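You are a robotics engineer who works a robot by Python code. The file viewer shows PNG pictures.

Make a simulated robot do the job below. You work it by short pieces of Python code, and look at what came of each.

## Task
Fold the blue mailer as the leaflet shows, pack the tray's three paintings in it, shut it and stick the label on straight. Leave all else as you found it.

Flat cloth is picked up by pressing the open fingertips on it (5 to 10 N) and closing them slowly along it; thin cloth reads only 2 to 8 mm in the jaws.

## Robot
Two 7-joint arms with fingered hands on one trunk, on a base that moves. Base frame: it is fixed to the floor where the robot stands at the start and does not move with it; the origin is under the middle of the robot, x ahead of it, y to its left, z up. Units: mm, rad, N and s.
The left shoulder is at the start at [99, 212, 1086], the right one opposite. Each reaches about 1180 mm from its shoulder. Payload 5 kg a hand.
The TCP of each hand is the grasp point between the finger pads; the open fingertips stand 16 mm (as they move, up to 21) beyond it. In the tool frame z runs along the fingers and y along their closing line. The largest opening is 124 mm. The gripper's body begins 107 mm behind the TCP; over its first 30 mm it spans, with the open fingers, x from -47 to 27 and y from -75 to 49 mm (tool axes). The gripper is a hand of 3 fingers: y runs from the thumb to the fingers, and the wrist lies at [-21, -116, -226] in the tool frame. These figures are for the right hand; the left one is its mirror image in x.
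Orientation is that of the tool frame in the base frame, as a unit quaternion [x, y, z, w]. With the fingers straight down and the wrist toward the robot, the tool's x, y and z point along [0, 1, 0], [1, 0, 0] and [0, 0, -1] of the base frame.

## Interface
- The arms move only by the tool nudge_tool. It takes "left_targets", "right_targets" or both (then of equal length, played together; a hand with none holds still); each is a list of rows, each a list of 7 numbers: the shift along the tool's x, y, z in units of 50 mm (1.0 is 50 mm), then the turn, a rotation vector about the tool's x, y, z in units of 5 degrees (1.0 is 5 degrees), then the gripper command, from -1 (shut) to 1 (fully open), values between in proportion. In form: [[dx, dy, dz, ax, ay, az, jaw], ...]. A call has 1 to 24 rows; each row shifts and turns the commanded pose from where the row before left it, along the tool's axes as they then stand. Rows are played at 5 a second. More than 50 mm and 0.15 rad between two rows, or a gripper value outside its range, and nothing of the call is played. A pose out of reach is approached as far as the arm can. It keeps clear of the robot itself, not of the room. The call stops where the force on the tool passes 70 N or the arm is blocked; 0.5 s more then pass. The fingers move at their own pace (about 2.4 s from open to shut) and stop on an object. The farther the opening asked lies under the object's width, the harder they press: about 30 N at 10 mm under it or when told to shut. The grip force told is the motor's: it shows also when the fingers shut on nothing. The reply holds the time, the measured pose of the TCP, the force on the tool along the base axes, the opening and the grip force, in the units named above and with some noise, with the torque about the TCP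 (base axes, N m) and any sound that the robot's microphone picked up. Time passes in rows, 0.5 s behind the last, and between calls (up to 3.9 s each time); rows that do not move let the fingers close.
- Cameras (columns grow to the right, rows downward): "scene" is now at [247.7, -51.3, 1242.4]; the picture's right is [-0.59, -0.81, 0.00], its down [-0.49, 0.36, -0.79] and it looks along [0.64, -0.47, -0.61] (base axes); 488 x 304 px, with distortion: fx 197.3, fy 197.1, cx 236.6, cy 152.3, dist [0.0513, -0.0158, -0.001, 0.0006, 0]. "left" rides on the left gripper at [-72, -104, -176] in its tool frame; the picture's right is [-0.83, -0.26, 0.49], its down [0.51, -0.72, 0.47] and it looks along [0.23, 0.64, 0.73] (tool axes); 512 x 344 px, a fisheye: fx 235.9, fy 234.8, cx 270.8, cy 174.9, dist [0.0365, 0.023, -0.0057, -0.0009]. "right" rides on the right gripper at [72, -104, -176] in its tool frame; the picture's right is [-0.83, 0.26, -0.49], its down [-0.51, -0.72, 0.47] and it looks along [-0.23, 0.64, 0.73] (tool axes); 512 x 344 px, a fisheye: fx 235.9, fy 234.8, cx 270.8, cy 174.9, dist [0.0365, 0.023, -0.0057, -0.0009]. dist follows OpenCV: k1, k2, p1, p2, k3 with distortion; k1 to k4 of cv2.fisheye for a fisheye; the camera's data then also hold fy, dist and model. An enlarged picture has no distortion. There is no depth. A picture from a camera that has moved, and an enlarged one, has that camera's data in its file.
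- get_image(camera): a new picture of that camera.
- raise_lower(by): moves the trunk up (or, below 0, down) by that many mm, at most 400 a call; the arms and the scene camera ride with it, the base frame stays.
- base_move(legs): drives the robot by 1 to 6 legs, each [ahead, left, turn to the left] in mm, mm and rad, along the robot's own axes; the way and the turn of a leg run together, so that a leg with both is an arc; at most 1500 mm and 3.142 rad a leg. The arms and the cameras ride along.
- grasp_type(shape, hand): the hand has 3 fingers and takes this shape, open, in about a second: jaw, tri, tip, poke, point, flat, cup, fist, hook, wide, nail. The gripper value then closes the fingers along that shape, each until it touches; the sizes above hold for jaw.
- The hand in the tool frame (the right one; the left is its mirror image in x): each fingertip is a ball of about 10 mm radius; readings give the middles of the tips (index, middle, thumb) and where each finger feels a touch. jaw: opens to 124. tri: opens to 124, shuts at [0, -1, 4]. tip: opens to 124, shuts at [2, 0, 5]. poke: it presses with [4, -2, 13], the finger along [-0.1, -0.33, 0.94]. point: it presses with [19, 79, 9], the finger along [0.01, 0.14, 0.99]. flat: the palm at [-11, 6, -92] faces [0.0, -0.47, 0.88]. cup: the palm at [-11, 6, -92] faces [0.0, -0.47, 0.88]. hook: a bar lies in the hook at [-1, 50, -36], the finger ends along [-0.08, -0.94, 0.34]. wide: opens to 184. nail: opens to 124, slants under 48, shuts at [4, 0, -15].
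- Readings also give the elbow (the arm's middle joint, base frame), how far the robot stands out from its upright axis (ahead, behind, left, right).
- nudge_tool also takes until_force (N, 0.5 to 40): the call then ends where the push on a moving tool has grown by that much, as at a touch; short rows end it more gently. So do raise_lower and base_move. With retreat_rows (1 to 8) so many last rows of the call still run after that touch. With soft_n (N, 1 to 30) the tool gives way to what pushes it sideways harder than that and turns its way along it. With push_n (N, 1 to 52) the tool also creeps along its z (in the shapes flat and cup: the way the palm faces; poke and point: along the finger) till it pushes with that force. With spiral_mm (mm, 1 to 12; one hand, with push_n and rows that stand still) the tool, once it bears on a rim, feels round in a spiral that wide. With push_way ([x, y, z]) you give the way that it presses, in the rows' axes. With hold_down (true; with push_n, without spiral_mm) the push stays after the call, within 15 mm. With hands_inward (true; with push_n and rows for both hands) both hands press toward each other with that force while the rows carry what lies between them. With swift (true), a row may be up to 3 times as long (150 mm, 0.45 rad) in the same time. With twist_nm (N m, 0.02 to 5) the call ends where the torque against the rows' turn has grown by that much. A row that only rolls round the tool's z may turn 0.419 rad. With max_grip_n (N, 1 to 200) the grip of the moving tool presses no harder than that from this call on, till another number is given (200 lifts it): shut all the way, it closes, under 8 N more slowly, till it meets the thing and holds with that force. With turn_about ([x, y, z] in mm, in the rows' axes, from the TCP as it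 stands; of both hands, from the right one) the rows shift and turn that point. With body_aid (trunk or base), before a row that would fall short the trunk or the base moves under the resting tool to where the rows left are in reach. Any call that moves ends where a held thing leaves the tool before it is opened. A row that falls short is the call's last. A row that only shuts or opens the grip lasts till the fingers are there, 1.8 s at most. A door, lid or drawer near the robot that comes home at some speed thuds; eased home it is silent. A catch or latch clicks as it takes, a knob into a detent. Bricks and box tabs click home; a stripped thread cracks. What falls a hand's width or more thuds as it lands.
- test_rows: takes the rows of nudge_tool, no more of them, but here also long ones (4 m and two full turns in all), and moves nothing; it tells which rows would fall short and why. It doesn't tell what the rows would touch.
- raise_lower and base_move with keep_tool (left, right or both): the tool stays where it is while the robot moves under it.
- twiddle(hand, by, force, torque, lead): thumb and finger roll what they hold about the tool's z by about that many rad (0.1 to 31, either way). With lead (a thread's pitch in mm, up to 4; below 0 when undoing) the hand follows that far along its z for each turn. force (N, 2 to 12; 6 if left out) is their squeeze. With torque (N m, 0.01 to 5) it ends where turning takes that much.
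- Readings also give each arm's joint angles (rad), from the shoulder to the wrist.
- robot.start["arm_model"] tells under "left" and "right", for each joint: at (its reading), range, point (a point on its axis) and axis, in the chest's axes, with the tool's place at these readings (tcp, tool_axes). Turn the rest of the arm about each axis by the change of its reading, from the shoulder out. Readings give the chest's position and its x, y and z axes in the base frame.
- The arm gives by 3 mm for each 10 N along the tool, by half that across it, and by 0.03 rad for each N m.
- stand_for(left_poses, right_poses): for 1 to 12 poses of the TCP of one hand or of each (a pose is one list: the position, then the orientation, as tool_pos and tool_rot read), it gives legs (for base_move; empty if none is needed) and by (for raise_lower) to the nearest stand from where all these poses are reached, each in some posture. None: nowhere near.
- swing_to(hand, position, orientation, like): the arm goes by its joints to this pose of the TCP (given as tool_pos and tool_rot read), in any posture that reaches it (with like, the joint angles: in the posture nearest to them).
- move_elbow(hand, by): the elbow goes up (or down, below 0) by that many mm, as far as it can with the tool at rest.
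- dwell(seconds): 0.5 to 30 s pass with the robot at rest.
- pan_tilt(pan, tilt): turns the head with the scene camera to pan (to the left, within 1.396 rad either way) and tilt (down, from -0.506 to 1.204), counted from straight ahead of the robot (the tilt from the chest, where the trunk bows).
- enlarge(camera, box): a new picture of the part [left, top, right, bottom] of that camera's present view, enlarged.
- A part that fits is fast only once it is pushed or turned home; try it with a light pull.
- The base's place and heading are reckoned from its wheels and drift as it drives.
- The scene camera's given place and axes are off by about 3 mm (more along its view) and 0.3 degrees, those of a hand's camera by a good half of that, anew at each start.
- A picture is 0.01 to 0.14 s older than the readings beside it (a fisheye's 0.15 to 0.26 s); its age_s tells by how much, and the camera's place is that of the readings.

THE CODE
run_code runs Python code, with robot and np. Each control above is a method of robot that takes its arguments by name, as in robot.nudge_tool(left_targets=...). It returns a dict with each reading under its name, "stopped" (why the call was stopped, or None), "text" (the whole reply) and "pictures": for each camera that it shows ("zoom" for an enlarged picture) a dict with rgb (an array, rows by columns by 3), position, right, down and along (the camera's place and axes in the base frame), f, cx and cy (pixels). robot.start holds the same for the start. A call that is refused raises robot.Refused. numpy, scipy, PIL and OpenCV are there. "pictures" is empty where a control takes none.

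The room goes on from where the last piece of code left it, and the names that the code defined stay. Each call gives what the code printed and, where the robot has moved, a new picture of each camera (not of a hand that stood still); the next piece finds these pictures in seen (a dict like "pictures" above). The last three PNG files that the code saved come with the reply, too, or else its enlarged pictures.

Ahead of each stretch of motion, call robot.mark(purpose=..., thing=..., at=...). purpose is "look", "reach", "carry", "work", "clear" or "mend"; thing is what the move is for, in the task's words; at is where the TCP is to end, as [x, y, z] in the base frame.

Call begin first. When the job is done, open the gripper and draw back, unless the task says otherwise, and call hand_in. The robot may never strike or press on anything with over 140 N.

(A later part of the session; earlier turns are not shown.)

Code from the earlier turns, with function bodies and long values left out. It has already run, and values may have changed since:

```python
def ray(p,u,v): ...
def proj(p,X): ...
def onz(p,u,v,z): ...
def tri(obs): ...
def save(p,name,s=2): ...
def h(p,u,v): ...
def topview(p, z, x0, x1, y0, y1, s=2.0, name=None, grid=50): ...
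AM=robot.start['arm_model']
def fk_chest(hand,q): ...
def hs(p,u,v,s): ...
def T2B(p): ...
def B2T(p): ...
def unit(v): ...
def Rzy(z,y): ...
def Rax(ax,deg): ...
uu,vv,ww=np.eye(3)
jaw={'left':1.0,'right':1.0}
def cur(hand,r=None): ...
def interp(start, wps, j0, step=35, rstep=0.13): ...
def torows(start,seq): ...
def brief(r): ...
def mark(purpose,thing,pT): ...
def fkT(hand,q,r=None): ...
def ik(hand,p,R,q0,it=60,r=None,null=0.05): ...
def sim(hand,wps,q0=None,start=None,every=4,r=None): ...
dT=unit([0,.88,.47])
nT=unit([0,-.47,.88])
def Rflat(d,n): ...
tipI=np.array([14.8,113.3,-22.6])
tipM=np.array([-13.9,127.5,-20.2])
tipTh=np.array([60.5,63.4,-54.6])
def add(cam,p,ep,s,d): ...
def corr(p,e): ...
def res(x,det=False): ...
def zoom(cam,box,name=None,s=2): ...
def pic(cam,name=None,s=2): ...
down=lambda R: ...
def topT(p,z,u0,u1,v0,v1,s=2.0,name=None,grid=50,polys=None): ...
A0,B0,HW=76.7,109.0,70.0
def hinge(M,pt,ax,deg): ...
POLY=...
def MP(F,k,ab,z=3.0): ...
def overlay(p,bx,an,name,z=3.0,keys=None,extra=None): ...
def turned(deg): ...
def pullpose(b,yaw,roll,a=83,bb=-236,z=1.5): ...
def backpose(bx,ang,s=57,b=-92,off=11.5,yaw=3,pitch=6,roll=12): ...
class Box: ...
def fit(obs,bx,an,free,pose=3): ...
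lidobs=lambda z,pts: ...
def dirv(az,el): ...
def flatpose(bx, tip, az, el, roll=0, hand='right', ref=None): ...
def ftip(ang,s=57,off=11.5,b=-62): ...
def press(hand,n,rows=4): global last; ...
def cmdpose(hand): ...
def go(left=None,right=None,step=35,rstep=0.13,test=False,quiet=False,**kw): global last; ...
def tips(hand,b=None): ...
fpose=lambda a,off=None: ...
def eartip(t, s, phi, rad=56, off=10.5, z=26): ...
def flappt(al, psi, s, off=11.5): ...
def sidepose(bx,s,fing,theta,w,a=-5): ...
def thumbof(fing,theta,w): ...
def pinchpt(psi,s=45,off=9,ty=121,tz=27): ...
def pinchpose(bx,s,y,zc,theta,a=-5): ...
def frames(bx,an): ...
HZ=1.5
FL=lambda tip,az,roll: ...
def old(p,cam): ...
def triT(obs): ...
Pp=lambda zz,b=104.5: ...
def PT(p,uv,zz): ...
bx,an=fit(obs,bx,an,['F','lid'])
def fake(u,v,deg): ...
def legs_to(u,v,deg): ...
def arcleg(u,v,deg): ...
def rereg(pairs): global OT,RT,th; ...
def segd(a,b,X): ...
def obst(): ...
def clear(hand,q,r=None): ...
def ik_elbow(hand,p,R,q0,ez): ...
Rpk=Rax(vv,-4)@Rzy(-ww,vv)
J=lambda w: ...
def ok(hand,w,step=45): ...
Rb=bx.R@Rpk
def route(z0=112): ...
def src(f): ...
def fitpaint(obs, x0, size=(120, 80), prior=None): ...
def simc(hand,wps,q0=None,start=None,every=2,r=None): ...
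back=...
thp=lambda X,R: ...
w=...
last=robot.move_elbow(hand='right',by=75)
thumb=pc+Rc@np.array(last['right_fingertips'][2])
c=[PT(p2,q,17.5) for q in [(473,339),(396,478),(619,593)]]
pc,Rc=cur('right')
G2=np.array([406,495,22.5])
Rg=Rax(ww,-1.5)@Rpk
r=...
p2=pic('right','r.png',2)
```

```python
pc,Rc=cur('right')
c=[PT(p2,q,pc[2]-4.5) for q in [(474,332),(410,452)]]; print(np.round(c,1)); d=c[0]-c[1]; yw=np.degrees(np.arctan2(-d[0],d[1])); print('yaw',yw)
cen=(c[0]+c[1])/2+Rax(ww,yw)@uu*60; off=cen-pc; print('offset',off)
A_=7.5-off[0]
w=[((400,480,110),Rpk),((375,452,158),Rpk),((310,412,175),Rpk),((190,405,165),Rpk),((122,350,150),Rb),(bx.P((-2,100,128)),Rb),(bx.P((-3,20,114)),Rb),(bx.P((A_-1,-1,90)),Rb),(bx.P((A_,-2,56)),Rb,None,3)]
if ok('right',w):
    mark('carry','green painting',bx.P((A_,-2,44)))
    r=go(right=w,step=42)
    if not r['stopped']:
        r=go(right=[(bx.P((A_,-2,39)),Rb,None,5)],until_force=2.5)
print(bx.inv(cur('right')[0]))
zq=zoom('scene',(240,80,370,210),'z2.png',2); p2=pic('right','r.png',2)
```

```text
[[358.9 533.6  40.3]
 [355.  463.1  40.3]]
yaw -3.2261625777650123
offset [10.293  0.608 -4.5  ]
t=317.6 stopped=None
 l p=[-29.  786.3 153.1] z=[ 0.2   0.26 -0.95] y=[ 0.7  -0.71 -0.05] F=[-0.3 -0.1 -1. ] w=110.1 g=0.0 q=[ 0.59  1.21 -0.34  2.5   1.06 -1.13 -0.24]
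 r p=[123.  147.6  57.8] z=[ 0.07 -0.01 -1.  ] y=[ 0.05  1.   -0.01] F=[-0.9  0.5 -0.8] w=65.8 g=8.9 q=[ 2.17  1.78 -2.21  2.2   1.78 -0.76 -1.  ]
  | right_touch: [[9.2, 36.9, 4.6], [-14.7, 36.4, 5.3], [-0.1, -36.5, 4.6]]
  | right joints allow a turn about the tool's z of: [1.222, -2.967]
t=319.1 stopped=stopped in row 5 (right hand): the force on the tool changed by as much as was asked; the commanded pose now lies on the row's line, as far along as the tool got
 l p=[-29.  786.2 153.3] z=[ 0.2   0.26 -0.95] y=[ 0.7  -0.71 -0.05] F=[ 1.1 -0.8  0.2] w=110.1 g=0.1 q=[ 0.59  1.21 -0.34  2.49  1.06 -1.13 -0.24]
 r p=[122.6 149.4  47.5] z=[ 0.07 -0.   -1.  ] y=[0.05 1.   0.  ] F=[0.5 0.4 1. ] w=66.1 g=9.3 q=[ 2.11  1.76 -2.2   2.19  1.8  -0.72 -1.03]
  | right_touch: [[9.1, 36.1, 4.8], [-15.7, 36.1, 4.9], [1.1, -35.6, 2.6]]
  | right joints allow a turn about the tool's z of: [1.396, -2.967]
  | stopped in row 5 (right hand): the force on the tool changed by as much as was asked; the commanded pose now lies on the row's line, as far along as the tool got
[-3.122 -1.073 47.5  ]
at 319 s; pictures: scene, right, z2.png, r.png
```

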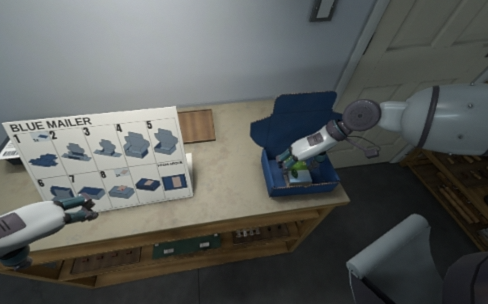

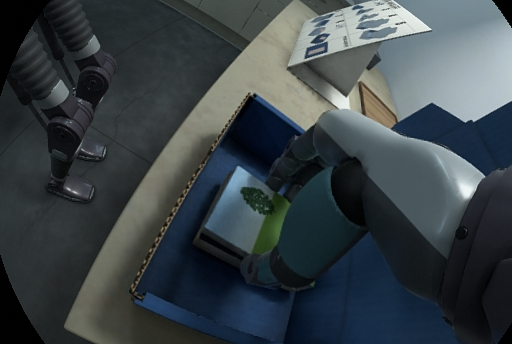

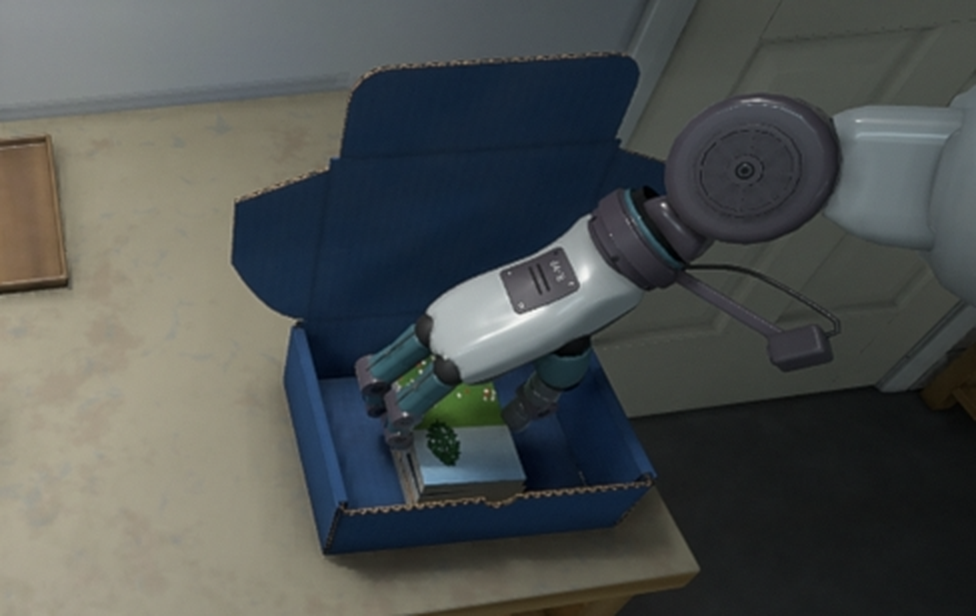

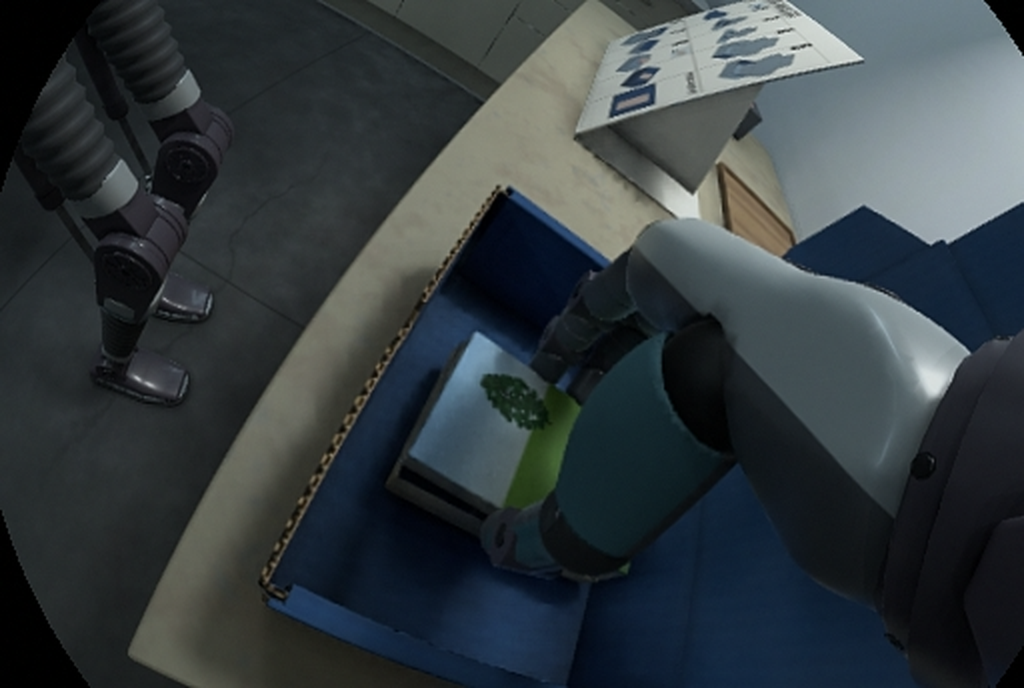

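```python
zl6=zoom('scene',(35,165,125,215),'z1.png',2)
print(tipI,tipM,tipTh,dT,nT)
print({k:POLY[k] for k in ('lid','tuck','fL')}, HZ, A0,B0)
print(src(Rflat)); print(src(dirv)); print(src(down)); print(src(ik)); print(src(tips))
print(np.round(AM['right']['range'],2)); print(np.round(AM['left']['range'],2))
```

```text
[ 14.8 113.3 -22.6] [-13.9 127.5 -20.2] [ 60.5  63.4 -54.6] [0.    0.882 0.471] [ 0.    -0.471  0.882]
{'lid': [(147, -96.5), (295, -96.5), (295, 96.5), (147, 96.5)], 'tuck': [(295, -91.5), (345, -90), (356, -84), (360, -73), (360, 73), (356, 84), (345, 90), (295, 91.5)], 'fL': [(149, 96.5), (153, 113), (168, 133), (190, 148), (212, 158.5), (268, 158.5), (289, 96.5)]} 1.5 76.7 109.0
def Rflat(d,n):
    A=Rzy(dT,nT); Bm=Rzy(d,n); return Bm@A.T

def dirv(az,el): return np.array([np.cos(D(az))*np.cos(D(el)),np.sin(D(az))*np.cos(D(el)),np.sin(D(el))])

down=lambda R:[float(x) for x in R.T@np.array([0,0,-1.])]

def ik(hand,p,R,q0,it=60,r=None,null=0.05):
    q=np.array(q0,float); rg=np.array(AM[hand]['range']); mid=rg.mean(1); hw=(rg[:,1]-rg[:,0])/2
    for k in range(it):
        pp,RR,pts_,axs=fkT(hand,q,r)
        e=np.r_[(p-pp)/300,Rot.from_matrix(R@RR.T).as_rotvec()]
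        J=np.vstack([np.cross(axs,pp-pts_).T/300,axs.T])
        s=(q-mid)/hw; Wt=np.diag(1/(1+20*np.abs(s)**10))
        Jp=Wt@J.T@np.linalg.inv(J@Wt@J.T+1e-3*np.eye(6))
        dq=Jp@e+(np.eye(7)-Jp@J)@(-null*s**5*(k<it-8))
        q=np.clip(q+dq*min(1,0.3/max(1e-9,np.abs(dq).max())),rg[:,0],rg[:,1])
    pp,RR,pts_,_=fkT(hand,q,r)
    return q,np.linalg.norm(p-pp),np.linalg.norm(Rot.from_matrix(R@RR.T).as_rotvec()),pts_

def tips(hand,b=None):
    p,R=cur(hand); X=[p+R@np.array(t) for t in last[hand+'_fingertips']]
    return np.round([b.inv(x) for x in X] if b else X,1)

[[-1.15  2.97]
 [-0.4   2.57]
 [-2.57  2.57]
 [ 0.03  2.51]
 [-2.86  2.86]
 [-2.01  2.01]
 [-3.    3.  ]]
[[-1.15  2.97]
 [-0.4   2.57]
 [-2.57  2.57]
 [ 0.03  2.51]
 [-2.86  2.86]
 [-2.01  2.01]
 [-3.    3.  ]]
at 319 s; pictures: z1.png
```

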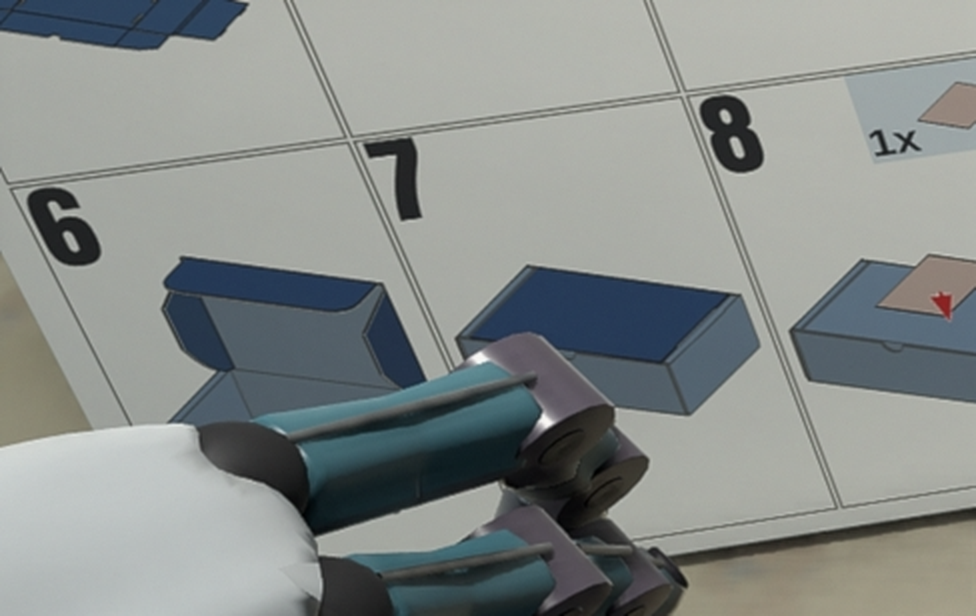

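```python
def LF(lam=None,tuck=0,fl=0,bx_=None):
    a=dict(an); a['tuck']=tuck; a['fL']=a['fR']=fl
    if lam is not None: a['lid']=lam+90-a['B']
    return frames(bx_ or bx,a)
TEL=-30
def tucktip(lam,tau,b=0,extra=0):
    F=LF(lam,tau); psi=lam+tau
    if psi<=90+TEL:
        d=dirv(0,TEL); n=np.array([-d[2],0,d[0]]); return bx.inv(MP(F,'tuck',(360,b),1.5))+17*d+(11.5+extra)*n
    return bx.inv(MP(F,'tuck',(295+48,b),-10-extra))
def flaptip(s,lam,phi,extra=0,ss=103):
    F=LF(lam,0,phi); k='fL' if s>0 else 'fR'
    if phi<=65:
        d=dirv(-25*s,0); n=np.array([-abs(d[1]),s*-d[0],0])*-1
        return bx.inv(MP(F,k,(147+ss,s*158.5),1.5))+17*d+(11.5+extra)*n
    return bx.inv(MP(F,k,(147+ss,s*(96.5+45)),-10-extra))
for t in (0,10,30,60,61,80,103): print('tuck',t,np.round(tucktip(0,t),1))
for f in (0,10,30,65,66,80,95): print('flap',f,np.round(flaptip(-1,0,f),1))
for l in (20,40,58): print('lam',l,np.round(flaptip(-1,l,95),1))
fp=lambda s,tip:flatpose(bx,tip,-25*s,-20,108,hand='left' if s>0 else 'right')
tp=lambda tip,az=10:flatpose(bx,tip,az,TEL,0)
def cgrip(lam,tau,b=0,sf=120,rt=40):
    F=LF(lam,tau); A=MP(F,'lid',(147+sf,b),-10); Bt=MP(F,'tuck',(295+rt,b),-10)
    y=unit(A-Bt); z=np.cross(bx.R[:,1],y); z=z if z[2]<0 else -z
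    R=Rzy(z,y); return (A+Bt)/2-z*4.5,R,np.linalg.norm(A-Bt)-20
for l,t in ((52,65),(60,103),(68,100)): p_,R_,w_=cgrip(l,t); print(l,t,np.round(bx.inv(p_)),np.round(R_[:,2],2),round(w_,1))
PR=[tp(tucktip(-5,0)),tp(tucktip(0,103)),fp(-1,flaptip(-1,-3,0)),fp(-1,flaptip(-1,0,95)),fp(-1,flaptip(-1,58,95)),cgrip(52,65)[:2],cgrip(68,100)[:2]]
PL=[fp(1,flaptip(1,-3,0)),fp(1,flaptip(1,0,95)),fp(1,flaptip(1,58,95))]
for st in ((-589,116,0),(-589,170,-3),(-520,170,-3),(-650,170,-3),(-700,190,-3)):
    rf=fake(*st); print(st)
    for hd,PP in (('right',PR),('left',PL)):
        q=np.array([0.6,0.6,-0.6,1.9,0.5,0,0]) if hd=='right' else np.array([0.6,0.6,-0.6,1.9,0.5,0,0])
        for p_,R_ in PP:
            q,ep,er,pts_=ik(hd,p_,R_,q,r=rf); print('  ',hd[0],np.round(q,2),'%.1f %.2f'%(ep,er),np.round(pts_[3]),np.round(pts_[5]))
```

```text
tuck 0 [100.9   0.  286.2]
tuck 10 [ 89.6   0.  285.2]
tuck 30 [ 68.4  -0.  277.5]
tuck 60 [ 44.6   0.  253.7]
tuck 61 [ 44.   0. 253.]
tuck 80 [ 35.1   0.  239.4]
tuck 103 [ 31.    0.  220.1]
flap 0 [ 100.6 -161.7  174.7]
flap 10 [  89.9 -160.8  174.7]
flap 30 [  69.6 -153.4  174.7]
flap 65 [  44.5 -125.9  174.7]
flap 66 [  43.9 -125.3  174.7]
flap 80 [  38.1 -115.6  174.7]
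flap 95 [  34.5 -104.   174.7]
lam 20 [   2.1 -104.   152.8]
lam 40 [ -20.9 -104.   121.1]
lam 58 [ -31.3 -104.    87.4]
52 65 [-42.   0. 159.] [-0.  0. -1.] 50.0
60 103 [-46.   0. 130.] [ 0.5  -0.03 -0.86] 41.1
68 100 [-54.   0. 112.] [ 0.59 -0.03 -0.8 ] 42.0
(-589, 116, 0)
   r [ 1.81  0.55 -1.34  1.95  0.93 -1.56  1.21] 0.0 0.00 [-104. -312.  416.] [ 11. 108. 499.]
   r [ 1.91  0.59 -1.61  2.16  0.89 -1.48  1.49] 0.0 0.00 [-111. -329.  451.] [-77. 112. 433.]
   r [ 0.94  1.01 -0.82  2.03  1.04 -0.24  2.03] 0.0 0.00 [-360. -486.  249.] [ -34. -187.  255.]
   r [ 0.61  0.76 -0.47  2.21  0.84 -0.54  1.99] 0.0 0.00 [-416. -411.  128.] [-102. -125.  255.]
   r [ 0.35  0.71 -0.42  2.23  0.82 -0.42  1.82] 0.0 0.00 [-508. -398.   99.] [-168. -122.  168.]
   r [ 1.79  0.52 -1.57  2.01  0.76 -1.54  1.56] 0.0 0.00 [-102. -300.  398.] [-32. 137. 385.]
   r [ 1.26  0.51 -1.45  2.14 -0.35 -1.64  1.47] 0.0 0.00 [-192. -297.  195.] [-156.  143.  225.]
   l [ 0.67  0.75 -0.26  1.88  1.64 -0.71  1.23] 0.0 0.00 [-400.  648.  139.] [  2. 502. 255.]
   l [ 0.55  0.79 -0.28  2.1   1.44 -0.61  1.44] 0.0 0.00 [-443.  660.  136.] [-73. 448. 255.]
   l [ 0.31  0.78 -0.25  2.12  1.54 -0.5   1.19] 0.0 0.00 [-527.  659.  123.] [-138.  451.  168.]
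(-589, 170, -3)
   r [ 1.76  0.58 -1.27  1.96  0.93 -1.55  1.11] 0.0 0.00 [-139. -297.  399.] [ 11. 108. 499.]
   r [ 1.85  0.65 -1.54  2.18  0.88 -1.46  1.38] 0.0 0.00 [-153. -324.  428.] [-77. 112. 433.]
   r [ 1.21  1.11 -1.14  1.97  1.63 -0.09  1.55] 0.0 0.00 [-372. -466.  317.] [ -34. -187.  255.]
   r [ 0.71  0.91 -0.59  2.17  1.   -0.4   1.95] 0.0 0.00 [-431. -414.  186.] [-102. -125.  255.]
   r [ 0.45  0.89 -0.54  2.19  0.96 -0.28  1.8 ] 0.0 0.00 [-508. -406.  158.] [-168. -122.  168.]
   r [ 1.73  0.57 -1.51  2.03  0.74 -1.53  1.46] 0.0 0.00 [-140. -292.  378.] [-32. 137. 385.]
   r [ 1.29  0.59 -1.48  2.17 -0.33 -1.56  1.49] 0.0 0.00 [-222. -295.  214.] [-156.  143.  225.]
   l [ 0.62  0.64 -0.17  1.94  1.44 -0.76  1.35] 0.0 0.00 [-385.  654.  102.] [  2. 502. 255.]
   l [ 0.5   0.62 -0.19  2.15  1.23 -0.72  1.54] 0.0 0.00 [-429.  649.   85.] [-73. 448. 255.]
   l [ 0.27  0.64 -0.19  2.17  1.31 -0.57  1.32] 0.0 0.00 [-520.  660.   82.] [-138.  451.  168.]
(-520, 170, -3)
   r [ 1.86  0.64 -1.4   2.14  0.98 -1.54  1.29] 0.0 0.00 [ -81. -321.  439.] [ 11. 108. 499.]
   r [ 1.95  0.67 -1.66  2.34  0.88 -1.49  1.55] 0.0 0.00 [ -86. -330.  463.] [-77. 112. 433.]
   r [ 0.95  1.18 -0.91  2.13  1.13 -0.11  1.99] 0.0 0.00 [-361. -480.  305.] [ -34. -187.  255.]
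   r [ 0.49  0.91 -0.43  2.32  0.92 -0.43  1.97] 0.0 0.00 [-426. -415.  170.] [-102. -125.  255.]
   r [ 0.22  0.89 -0.41  2.32  0.9  -0.28  1.79] 0.0 0.00 [-508. -406.  158.] [-168. -122.  168.]
   r [ 1.82  0.6  -1.63  2.2   0.75 -1.56  1.63] 0.0 0.00 [ -72. -303.  411.] [-32. 137. 385.]
   r [ 1.08  0.58 -1.37  2.3  -0.47 -1.62  1.36] 0.0 0.00 [-210. -290.  153.] [-156.  143.  225.]
   l [ 0.45  0.63 -0.06  2.11  1.39 -0.79  1.39] 0.0 0.00 [-378.  654.   85.] [  2. 502. 255.]
   l [ 0.33  0.59 -0.09  2.3   1.18 -0.77  1.54] 0.0 0.00 [-426.  640.   69.] [-73. 448. 255.]
   l [ 0.08  0.6  -0.1   2.3   1.28 -0.59  1.29] 0.0 0.00 [-525.  651.   83.] [-138.  451.  168.]
(-650, 170, -3)
   r [ 1.68  0.5  -1.15  1.79  0.86 -1.55  0.96] 0.0 0.00 [-188. -264.  364.] [ 11. 108. 499.]
   r [ 1.76  0.61 -1.43  2.03  0.86 -1.45  1.23] 0.0 0.00 [-208. -309.  396.] [-77. 112. 433.]
   r [ 1.05  0.93 -0.83  1.81  1.68 -0.31  1.38] 0.0 0.00 [-410. -420.  243.] [ -34. -187.  255.]
   r [ 0.9   0.89 -0.74  2.02  1.1  -0.35  1.9 ] 0.0 0.00 [-438. -409.  206.] [-102. -125.  255.]
   r [ 0.65  0.89 -0.68  2.06  1.05 -0.25  1.79] 0.0 0.00 [-508. -405.  169.] [-168. -122.  168.]
   r [ 1.7   0.53 -1.44  1.87  0.73 -1.48  1.34] 0.0 0.00 [-194. -275.  365.] [-32. 137. 385.]
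   r [ 1.36  0.57 -1.47  2.04 -0.26 -1.46  1.52] 0.0 0.00 [-261. -287.  235.] [-156.  143.  225.]
   l [ 0.77  0.65 -0.27  1.78  1.51 -0.73  1.28] 0.0 0.00 [-394.  650.  123.] [  2. 502. 255.]
   l [ 0.65  0.66 -0.3   2.    1.3  -0.67  1.5 ] 0.0 0.00 [-435.  656.  108.] [-73. 448. 255.]
   l [ 0.43  0.68 -0.29  2.04  1.36 -0.54  1.32] 0.0 0.00 [-518.  667.   93.] [-138.  451.  168.]
(-700, 190, -3)
   r [ 1.61  0.44 -1.01  1.65  0.8  -1.56  0.79] 0.0 0.00 [-236. -221.  335.] [ 11. 108. 499.]
   r [ 1.67  0.6  -1.3   1.91  0.84 -1.45  1.07] 0.0 0.00 [-263. -284.  362.] [-77. 112. 433.]
   r [ 0.98  0.76 -0.59  1.66  1.68 -0.53  1.25] 0.0 0.00 [-440. -349.  189.] [ -34. -187.  255.]
   r [ 0.93  0.82 -0.67  1.89  1.35 -0.41  1.62] 0.0 0.00 [-467. -368.  191.] [-102. -125.  255.]
   r [ 0.74  0.86 -0.69  1.94  1.37 -0.26  1.5 ] 0.0 0.00 [-529. -379.  172.] [-168. -122.  168.]
   r [ 1.66  0.52 -1.36  1.75  0.72 -1.43  1.21] 0.0 0.00 [-246. -249.  349.] [-32. 137. 385.]
   r [ 1.35  0.58 -1.41  1.95 -0.23 -1.34  1.48] 0.0 0.00 [-314. -271.  236.] [-156.  143.  225.]
   l [ 0.88  0.59 -0.34  1.65  1.52 -0.73  1.24] 0.0 0.00 [-399.  644.  131.] [  2. 502. 255.]
   l [ 0.78  0.61 -0.38  1.88  1.31 -0.66  1.48] 0.0 0.00 [-438.  654.  114.] [-73. 448. 255.]
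   l [ 0.57  0.63 -0.37  1.94  1.35 -0.54  1.33] 0.0 0.00 [-517.  667.   90.] [-138.  451.  168.]
at 319 s; pictures: none, as the robot has not moved
```

```python
pc,Rc=cur('right')
Rup=Rax(ww,-12)@Rb
w=[(pc+[0,0,0.3],Rb,J(92),3),(pc+[0,0,0.6],Rb,J(92),1),(bx.P((-4,-1,75)),Rb,None,1),(bx.P((-8,0,115)),Rb,J(100),1),(bx.P((-5,10,220)),Rup,1.0)]
if ok('right',w):
    mark('clear','green painting',w[-1][0])
    r=go(right=w,step=42)
zq=zoom('scene',(240,80,370,210),'z2.png',2); p2=pic('right','r.png',2)
print(arcleg(-640,170,-3))
```

```text
t=322.3 stopped=None
 l p=[-30.2 787.  153.3] z=[ 0.2   0.26 -0.95] y=[ 0.7  -0.71 -0.05] F=[ 0.3 -0.4 -0.3] w=110.1 g=0.1 q=[ 0.6   1.21 -0.34  2.5   1.07 -1.13 -0.24]
 r p=[121.9 157.9 219.7] z=[ 0.06 -0.02 -1.  ] y=[ 0.25  0.97 -0.  ] F=[ 0.4 -0.2  0. ] w=117.8 g=0.1 q=[ 2.18  1.88 -1.8   2.36  1.79 -1.01 -0.59]
  | right joints allow a turn about the tool's z of: [0.524, -3.142]
[-263.02153455881756, -195.92116195843064, -0.3888750236628845]
at 324 s; pictures: scene, right, z2.png, r.png
```

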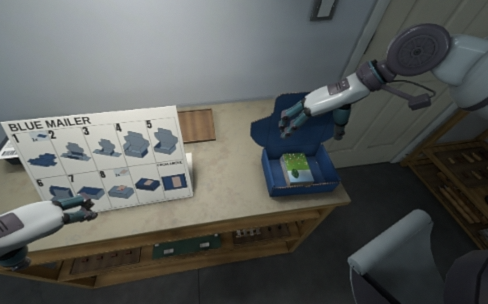

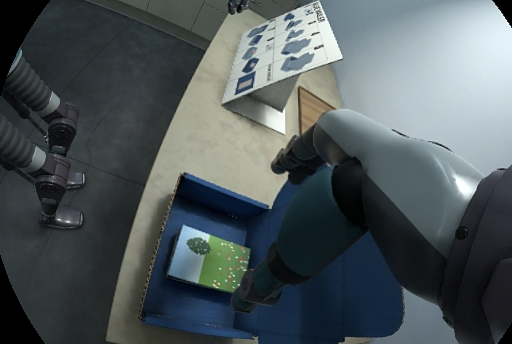

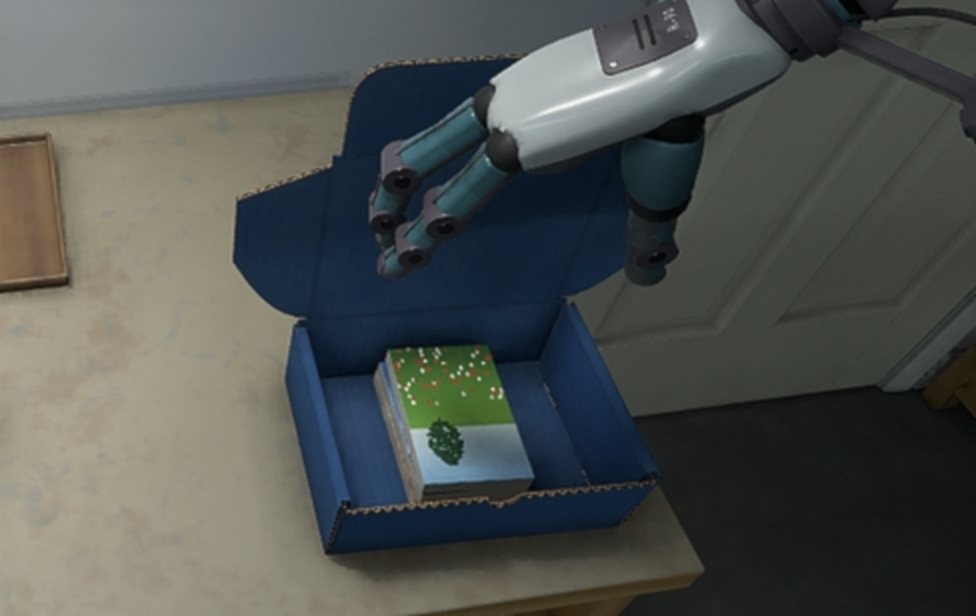

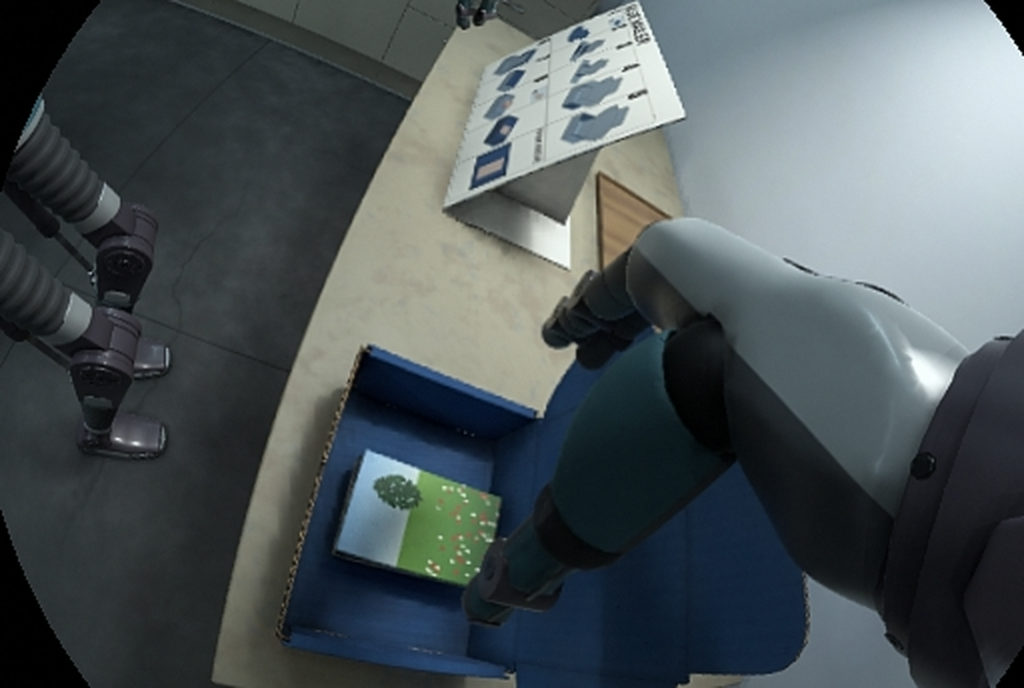

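```python
print([np.round(bx.inv(PT(zq,q,41)),1) for q in [(386,348),(488,345),(533,479),(423,484)]])
mark('reach','mailer lid',(-250,-250,220))
last=robot.base_move(legs=[arcleg(-640,170,-3)]); brief(last)
last=robot.pan_tilt(pan=0.0,tilt=0.5)
print(last['text'].split('robot x')[1])
p=pic('scene','s.png',2)
overlay(p,bx,an,'s.png')
```

```text
[array([70.3, 34.5, 41. ]), array([ 64.8, -45.9,  41. ]), array([-55.5, -39.2,  41. ]), array([-51.2,  39. ,  41. ])]
t=326.6 stopped=None
 l p=[-142.6  382.3  151.7] z=[ 0.28  0.16 -0.95] y=[ 0.38 -0.92 -0.05] F=[-0.   1.  -0.3] w=110.1 g=0.2 q=[ 0.6   1.21 -0.34  2.5   1.07 -1.13 -0.24]
 r p=[-240.2 -255.2  219.2] z=[ 0.05 -0.04 -1.  ] y=[ 0.6  0.8 -0. ] F=[1.  0.2 0.7] w=117.8 g=0.1 q=[ 2.18  1.88 -1.8   2.36  1.78 -1.01 -0.59]
, y, heading: [-46.4, -516.6, 0.02]
stands out: [545.0, 260.0, 747.0, 759.0]
chest position: [-7.2, -514.5, 1295.1]
chest axes: [[0.9225, 0.0177, -0.3857], [-0.0192, 0.9998, 0.0], [0.3856, 0.0074, 0.9226]]
head pan, tilt: [-0.002, 0.499]
at 329 s; pictures: scene, right, left, s.png
```

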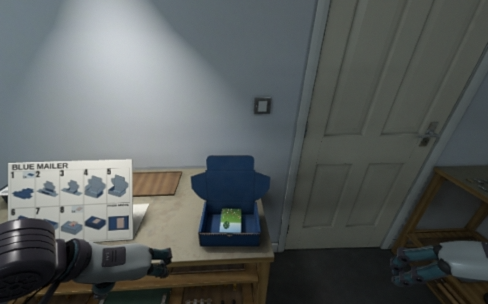

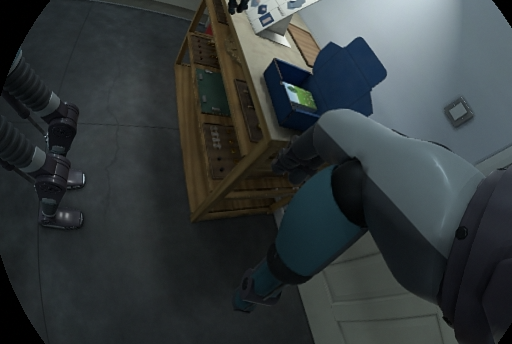

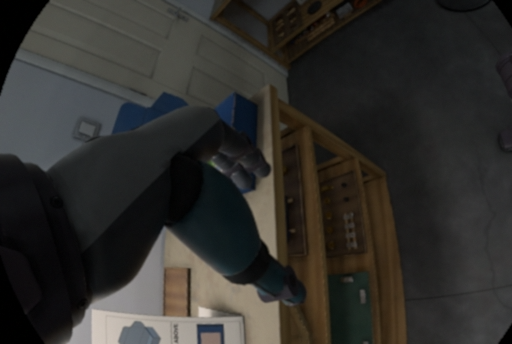

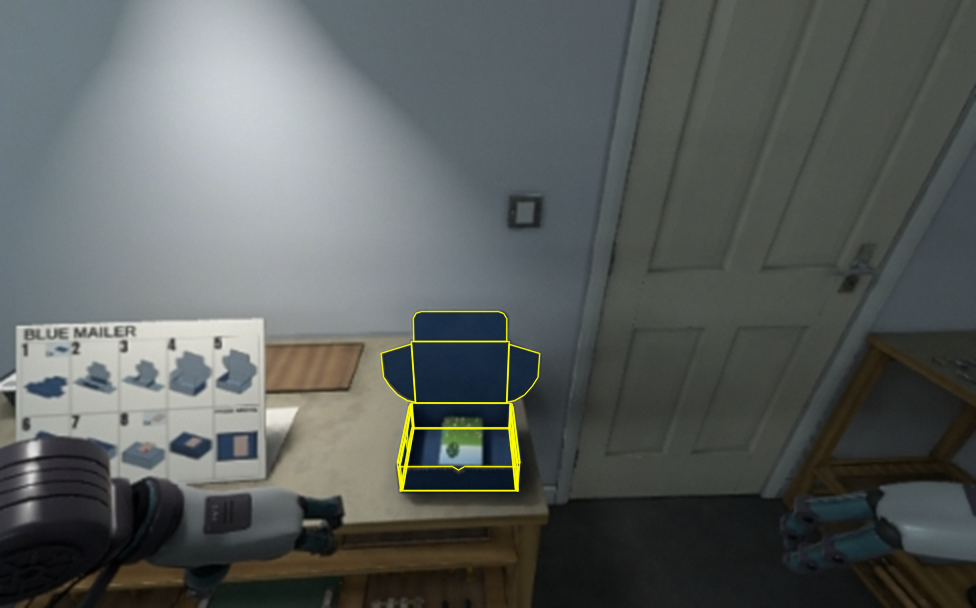

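```python
zs=zoom('scene',(175,145,295,270),'z1.png',2)
overlay(zs,bx,an,'z2.png')
zr_=zoom('right',(250,25,400,145),'z3.png',2); overlay(zr_,bx,an,'z3.png')
```

```text
at 332 s; pictures: z1.png, z2.png, z3.png
```

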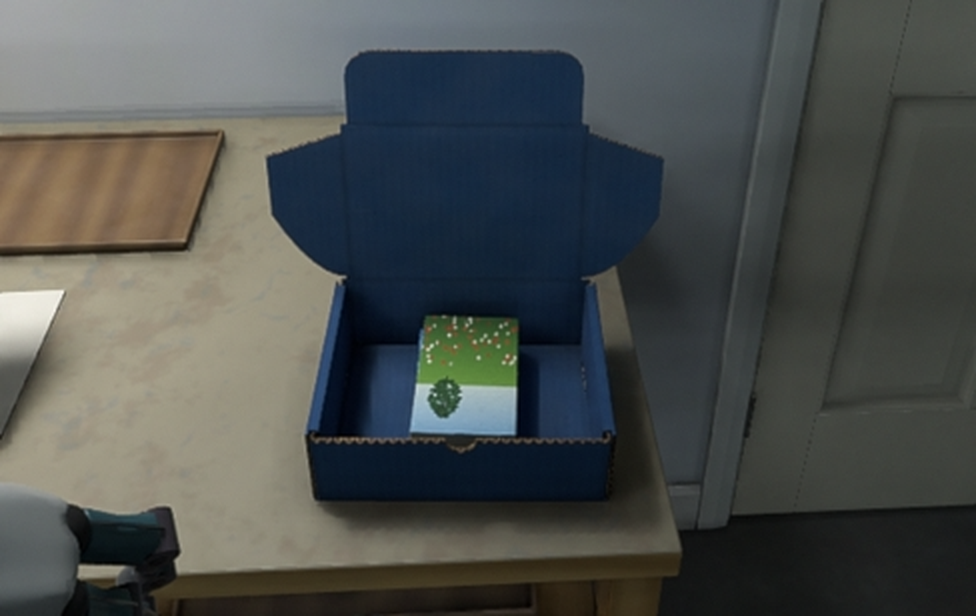

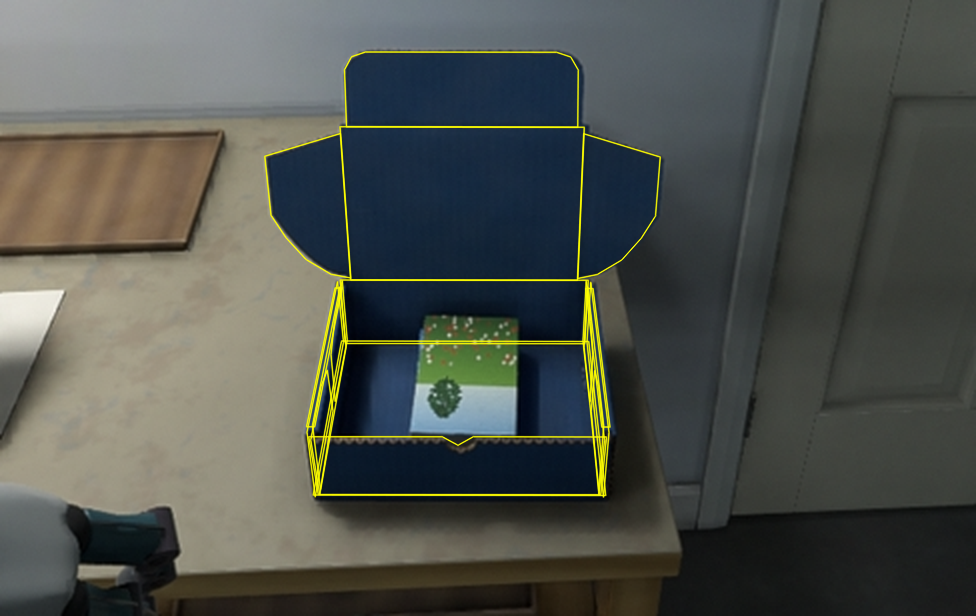

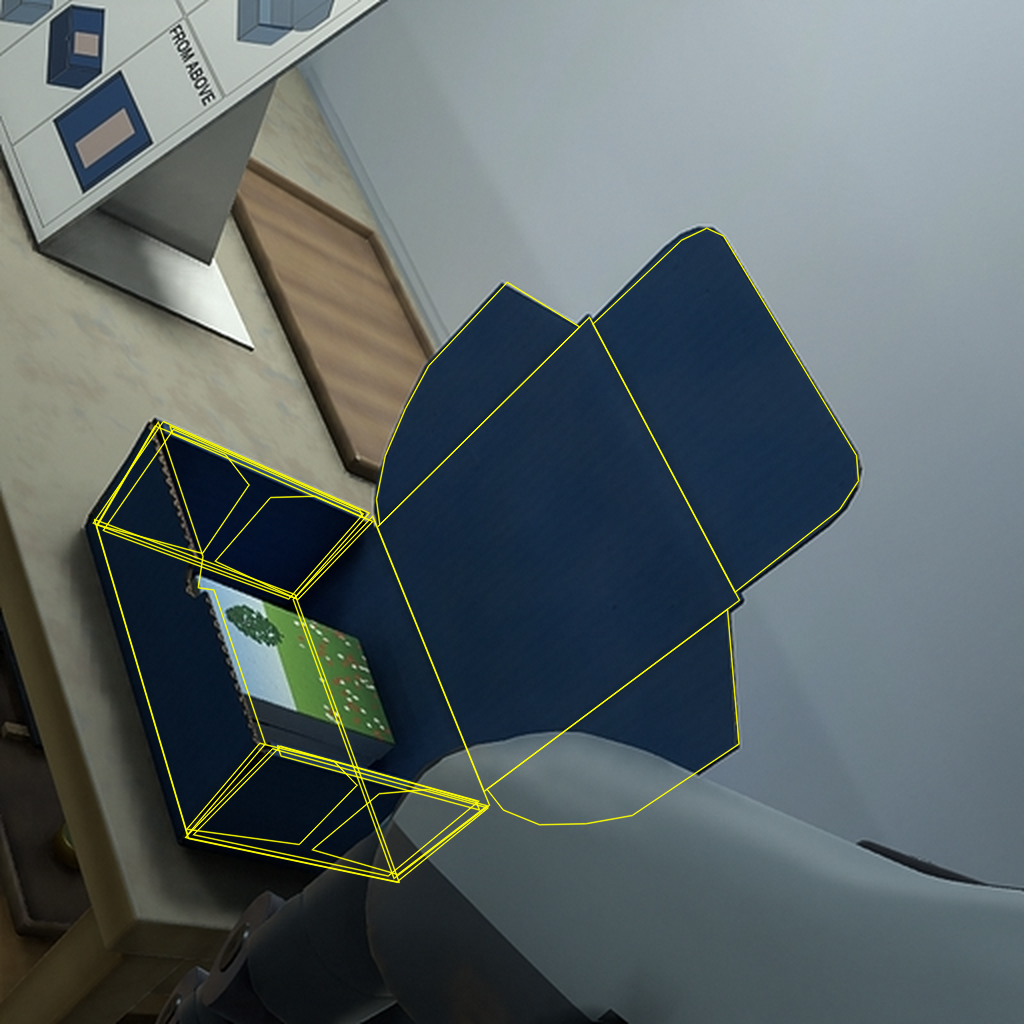

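```python
print(POLY['F'],POLY['base'])
ob=[(zs,(266,156),'fL',(268,158.5)),(zs,(664,158),'fR',(268,-158.5)),(zs,(272,215),'fL',(212,158.5)),(zs,(659,217),'fR',(212,-158.5)),(zs,(341,125),'lid',(295,96.5)),(zs,(589,125),'lid',(295,-96.5)),
(zr_,(503,282),'fL',(268,158.5)),(zr_,(740,745),'fR',(268,-158.5)),(zr_,(589,316),'lid',(295,96.5)),(zr_,(742,601),'lid',(295,-96.5)),
(zs,(315,499),'base',(-78,109),0),(zs,(609,500),'base',(-78,-109),0),(zr_,(86,524),'base',(-78,109),0),(zr_,(180,843),'base',(-78,-109),0)]
b2,a2=fit(ob,bx,an,['lid'])
print('corner',PT(zs,(682,551),0),'stand',PT(zs,(65,290),1.5))
```

```text
[(-76.7, -105.5), (-146.6, -105.5), (-146.6, -11), (-137, 0), (-146.6, 11), (-146.6, 105.5), (-76.7, 105.5)] [(-76.7, -109.0), (76.7, -109.0), (76.7, 109.0), (-76.7, 109.0)]
box 124.0 148.5 -2.80 [] {'lid': -2.2} res [ 0.  1. -2. -1.  0.  1. -2. -1.  1.  2. -3.  2.  3.  1. -1.  1. -0.  2. -3.  1.  0.  2. -1.  1.  1.  0.  1.  1.]
corner [-1.504 -2.91   0.   ] stand [286.192 520.035   1.5  ]
at 332 s; pictures: none, as the robot has not moved
```

```python
rereg([(b2.P(x),bx.P(x)) for x in [(-77,109,0),(-77,-109,0),(77,109,0),(77,-109,0)]])
an=dict(a2); LAM0=an['B']+an['lid']-90; print(LAM0)
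TEL=-7; OV=14
def tucktip(lam,tau,b=0,extra=0):
    F=LF(lam,tau); psi=lam+tau
    if psi<=90+TEL:
        d=dirv(0,TEL); n=np.array([-d[2],0,d[0]]); return bx.inv(MP(F,'tuck',(360,b),1.5))+OV*d+(10.5+extra)*n
    return bx.inv(MP(F,'tuck',(360-OV,b),-9.5-extra))
FAZ=20
def flaptip(s,lam,phi,extra=0,ss=103):
    F=LF(lam,0,phi); k='fL' if s>0 else 'fR'
    if phi<=90-FAZ:
        d=dirv(-FAZ*s,0); n=np.array([abs(d[1]),s*d[0],0])
        return bx.inv(MP(F,k,(147+ss,s*158.5),1.5))+17*d+(10.5+extra)*n
    return bx.inv(MP(F,k,(147+ss,s*(96.5+45)),-9.5-extra))
fp=lambda s,tip:flatpose(bx,tip,-FAZ*s,-18,106,hand='left' if s>0 else 'right')
tp=lambda tip:flatpose(bx,tip,25,-6.3,15)
t0=tucktip(LAM0,0)
wR=[flatpose(bx,(-90,-130,310),38,-12,8),tp(t0+[-45,-15,32]),tp(t0+[0,0,10])]
f0=flaptip(1,LAM0,0)
wL=[flatpose(bx,(-130,175,185),-45,-20,55,hand='left'),fp(1,f0+[-110,50,10])]
go(left=wL,right=wR,test=True)
simc('right',wR+[tp(tucktip(0,100))],every=4); simc('left',wL+[fp(1,f0)],every=4)
print(cur('left'),wL)
```

```text
shift [-1.5 -2.1  0. ] deg 0.13 res [[0.0, 0.0], [-0.0, -0.0], [0.0, -0.0], [0.0, 0.0]]
-5.17009727887627
20 rows: every row is in reach
3 [-149. -122.  241.] q [ 2.    1.59 -1.67  2.4   1.51 -0.71  0.07] err 0.0 (array([377., 732.]), array([-587., -524.,  465.]))
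7 [-48.   7. 259.] q [ 1.86  1.24 -1.54  2.34  0.97 -0.7   0.86] err 0.0 (array([270., 597.]), array([-423., -493.,  449.]))
11 [ 80. 121. 265.] q [ 1.74  0.86 -1.41  2.11  0.66 -0.87  1.25] err 0.0 (array([144., 453.]), array([-276., -399.,  398.]))
15 [ 68. 137. 189.] q [ 1.58  0.83 -1.4   2.1   0.48 -0.86  1.29] err 0.0 (array([139., 427.]), array([-281., -388.,  341.]))
16 [ 39. 139. 162.] q [ 1.51  0.84 -1.39  2.16  0.39 -0.88  1.33] err 0.0 (array([165., 431.]), array([-296., -393.,  320.]))
3 [-133.  375.  167.] q [ 0.59  1.2  -0.26  2.33  1.43 -1.07 -0.01] err 0.0 (array([321., 295.]), array([-480.,  818.,  297.]))
7 [-125.  367.  182.] q [ 0.47  1.18 -0.15  2.2   1.72 -0.98  0.22] err 0.0 (array([302., 254.]), array([-499.,  816.,  283.]))
11 [-84. 356. 204.] q [ 0.39  1.06 -0.07  2.11  1.84 -0.87  0.51] err 0.0 (array([279., 213.]), array([-515.,  792.,  231.]))
15 [ -9. 339. 234.] q [ 0.41  0.94 -0.1   2.09  1.72 -0.63  1.  ] err 0.0 (array([241., 175.]), array([-511.,  760.,  182.]))
19 [ 99. 294. 243.] q [ 0.67  0.79 -0.31  1.94  1.41 -0.54  1.43] err 0.0 (array([140., 124.]), array([-428.,  703.,  144.]))
20 [135. 276. 239.] q [ 0.75  0.72 -0.36  1.86  1.39 -0.56  1.41] err 0.0 (array([100., 113.]), array([-395.,  677.,  135.]))
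(array([-141.484,  381.636,  152.5  ]), array([[ 0.883,  0.375,  0.282],
       [ 0.341, -0.926,  0.164],
       [ 0.322, -0.048, -0.945]])) [(array([-120.817,  363.894,  188.931]), array([[ 0.238,  0.904, -0.356],
       [ 0.592, -0.425, -0.684],
       [-0.77 , -0.048, -0.637]])), (array([ 27.947, 331.139, 249.222]), array([[-0.381,  0.912,  0.151],
       [-0.138,  0.106, -0.985],
       [-0.914, -0.396,  0.086]]))]
at 334 s; pictures: scene
```

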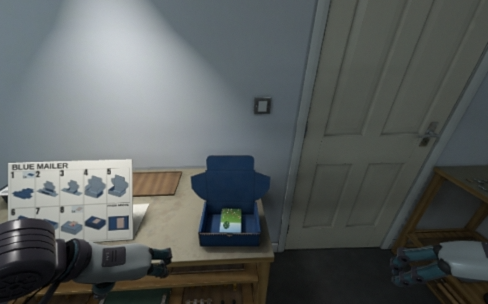

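```python
mark('reach','mailer tuck flap',tp(t0)[0])
last=robot.grasp_type(shape='flat',hand='right'); jaw['right']=1.0
last=robot.grasp_type(shape='flat',hand='left'); jaw['left']=1.0
r=go(left=wL,right=wR,step=40)
if not r['stopped']:
    r=go(right=[tp(t0+[0,0,-6])+(None,4)],until_force=1.5)
print(tips('right',bx),t0)
zs=zoom('scene',(175,125,295,270),'z1.png',2); overlay(zs,bx,an,'z1.png',keys=['lid','tuck','fL','fR'])
pl=pic('left','l.png',2); pr_=pic('right','r.png',2)
```

```text
t=341.4 stopped=None
 l p=[ 29.8 333.4 251. ] z=[ 0.15 -0.99  0.08] y=[ 0.91  0.11 -0.39] F=[ 0.1 -0.3  0.2] w=119.0 g=0.1 q=[ 0.47  0.96 -0.22  2.09  1.53 -0.43  1.4 ]
 r p=[127.6 136.4 242.9] z=[ 0.26  0.35 -0.9 ] y=[0.91 0.24 0.35] F=[-0.1  0.9 -0.1] w=0.1 g=0.0 q=[ 1.92  0.78 -1.66  1.97  0.63 -0.73  1.38]
  | left joints allow a turn about the tool's z of: [3.84, -2.618]
  | right joints allow a turn about the tool's z of: [2.094, -6.283]
t=342.7 stopped=None
 l p=[ 29.6 333.3 251.1] z=[ 0.15 -0.99  0.08] y=[ 0.91  0.11 -0.39] F=[ 0.1  0.4 -0.4] w=119.0 g=0.1 q=[ 0.47  0.96 -0.22  2.09  1.53 -0.43  1.4 ]
 r p=[125.3 133.3 226.7] z=[ 0.26  0.35 -0.9 ] y=[0.9  0.24 0.35] F=[-0.1  0.4 -0.2] w=0.1 g=0.0 q=[ 1.89  0.79 -1.66  1.97  0.59 -0.72  1.38]
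  | right joints allow a turn about the tool's z of: [2.094, -6.283]
[[ 90.5  20.1 295.5]
 [117.1  -1.9 290.8]
 [ 28.8  26.8 316.1]] [114.749   0.    292.553]
at 343 s; pictures: scene, right, left, z1.png, l.png, r.png
```

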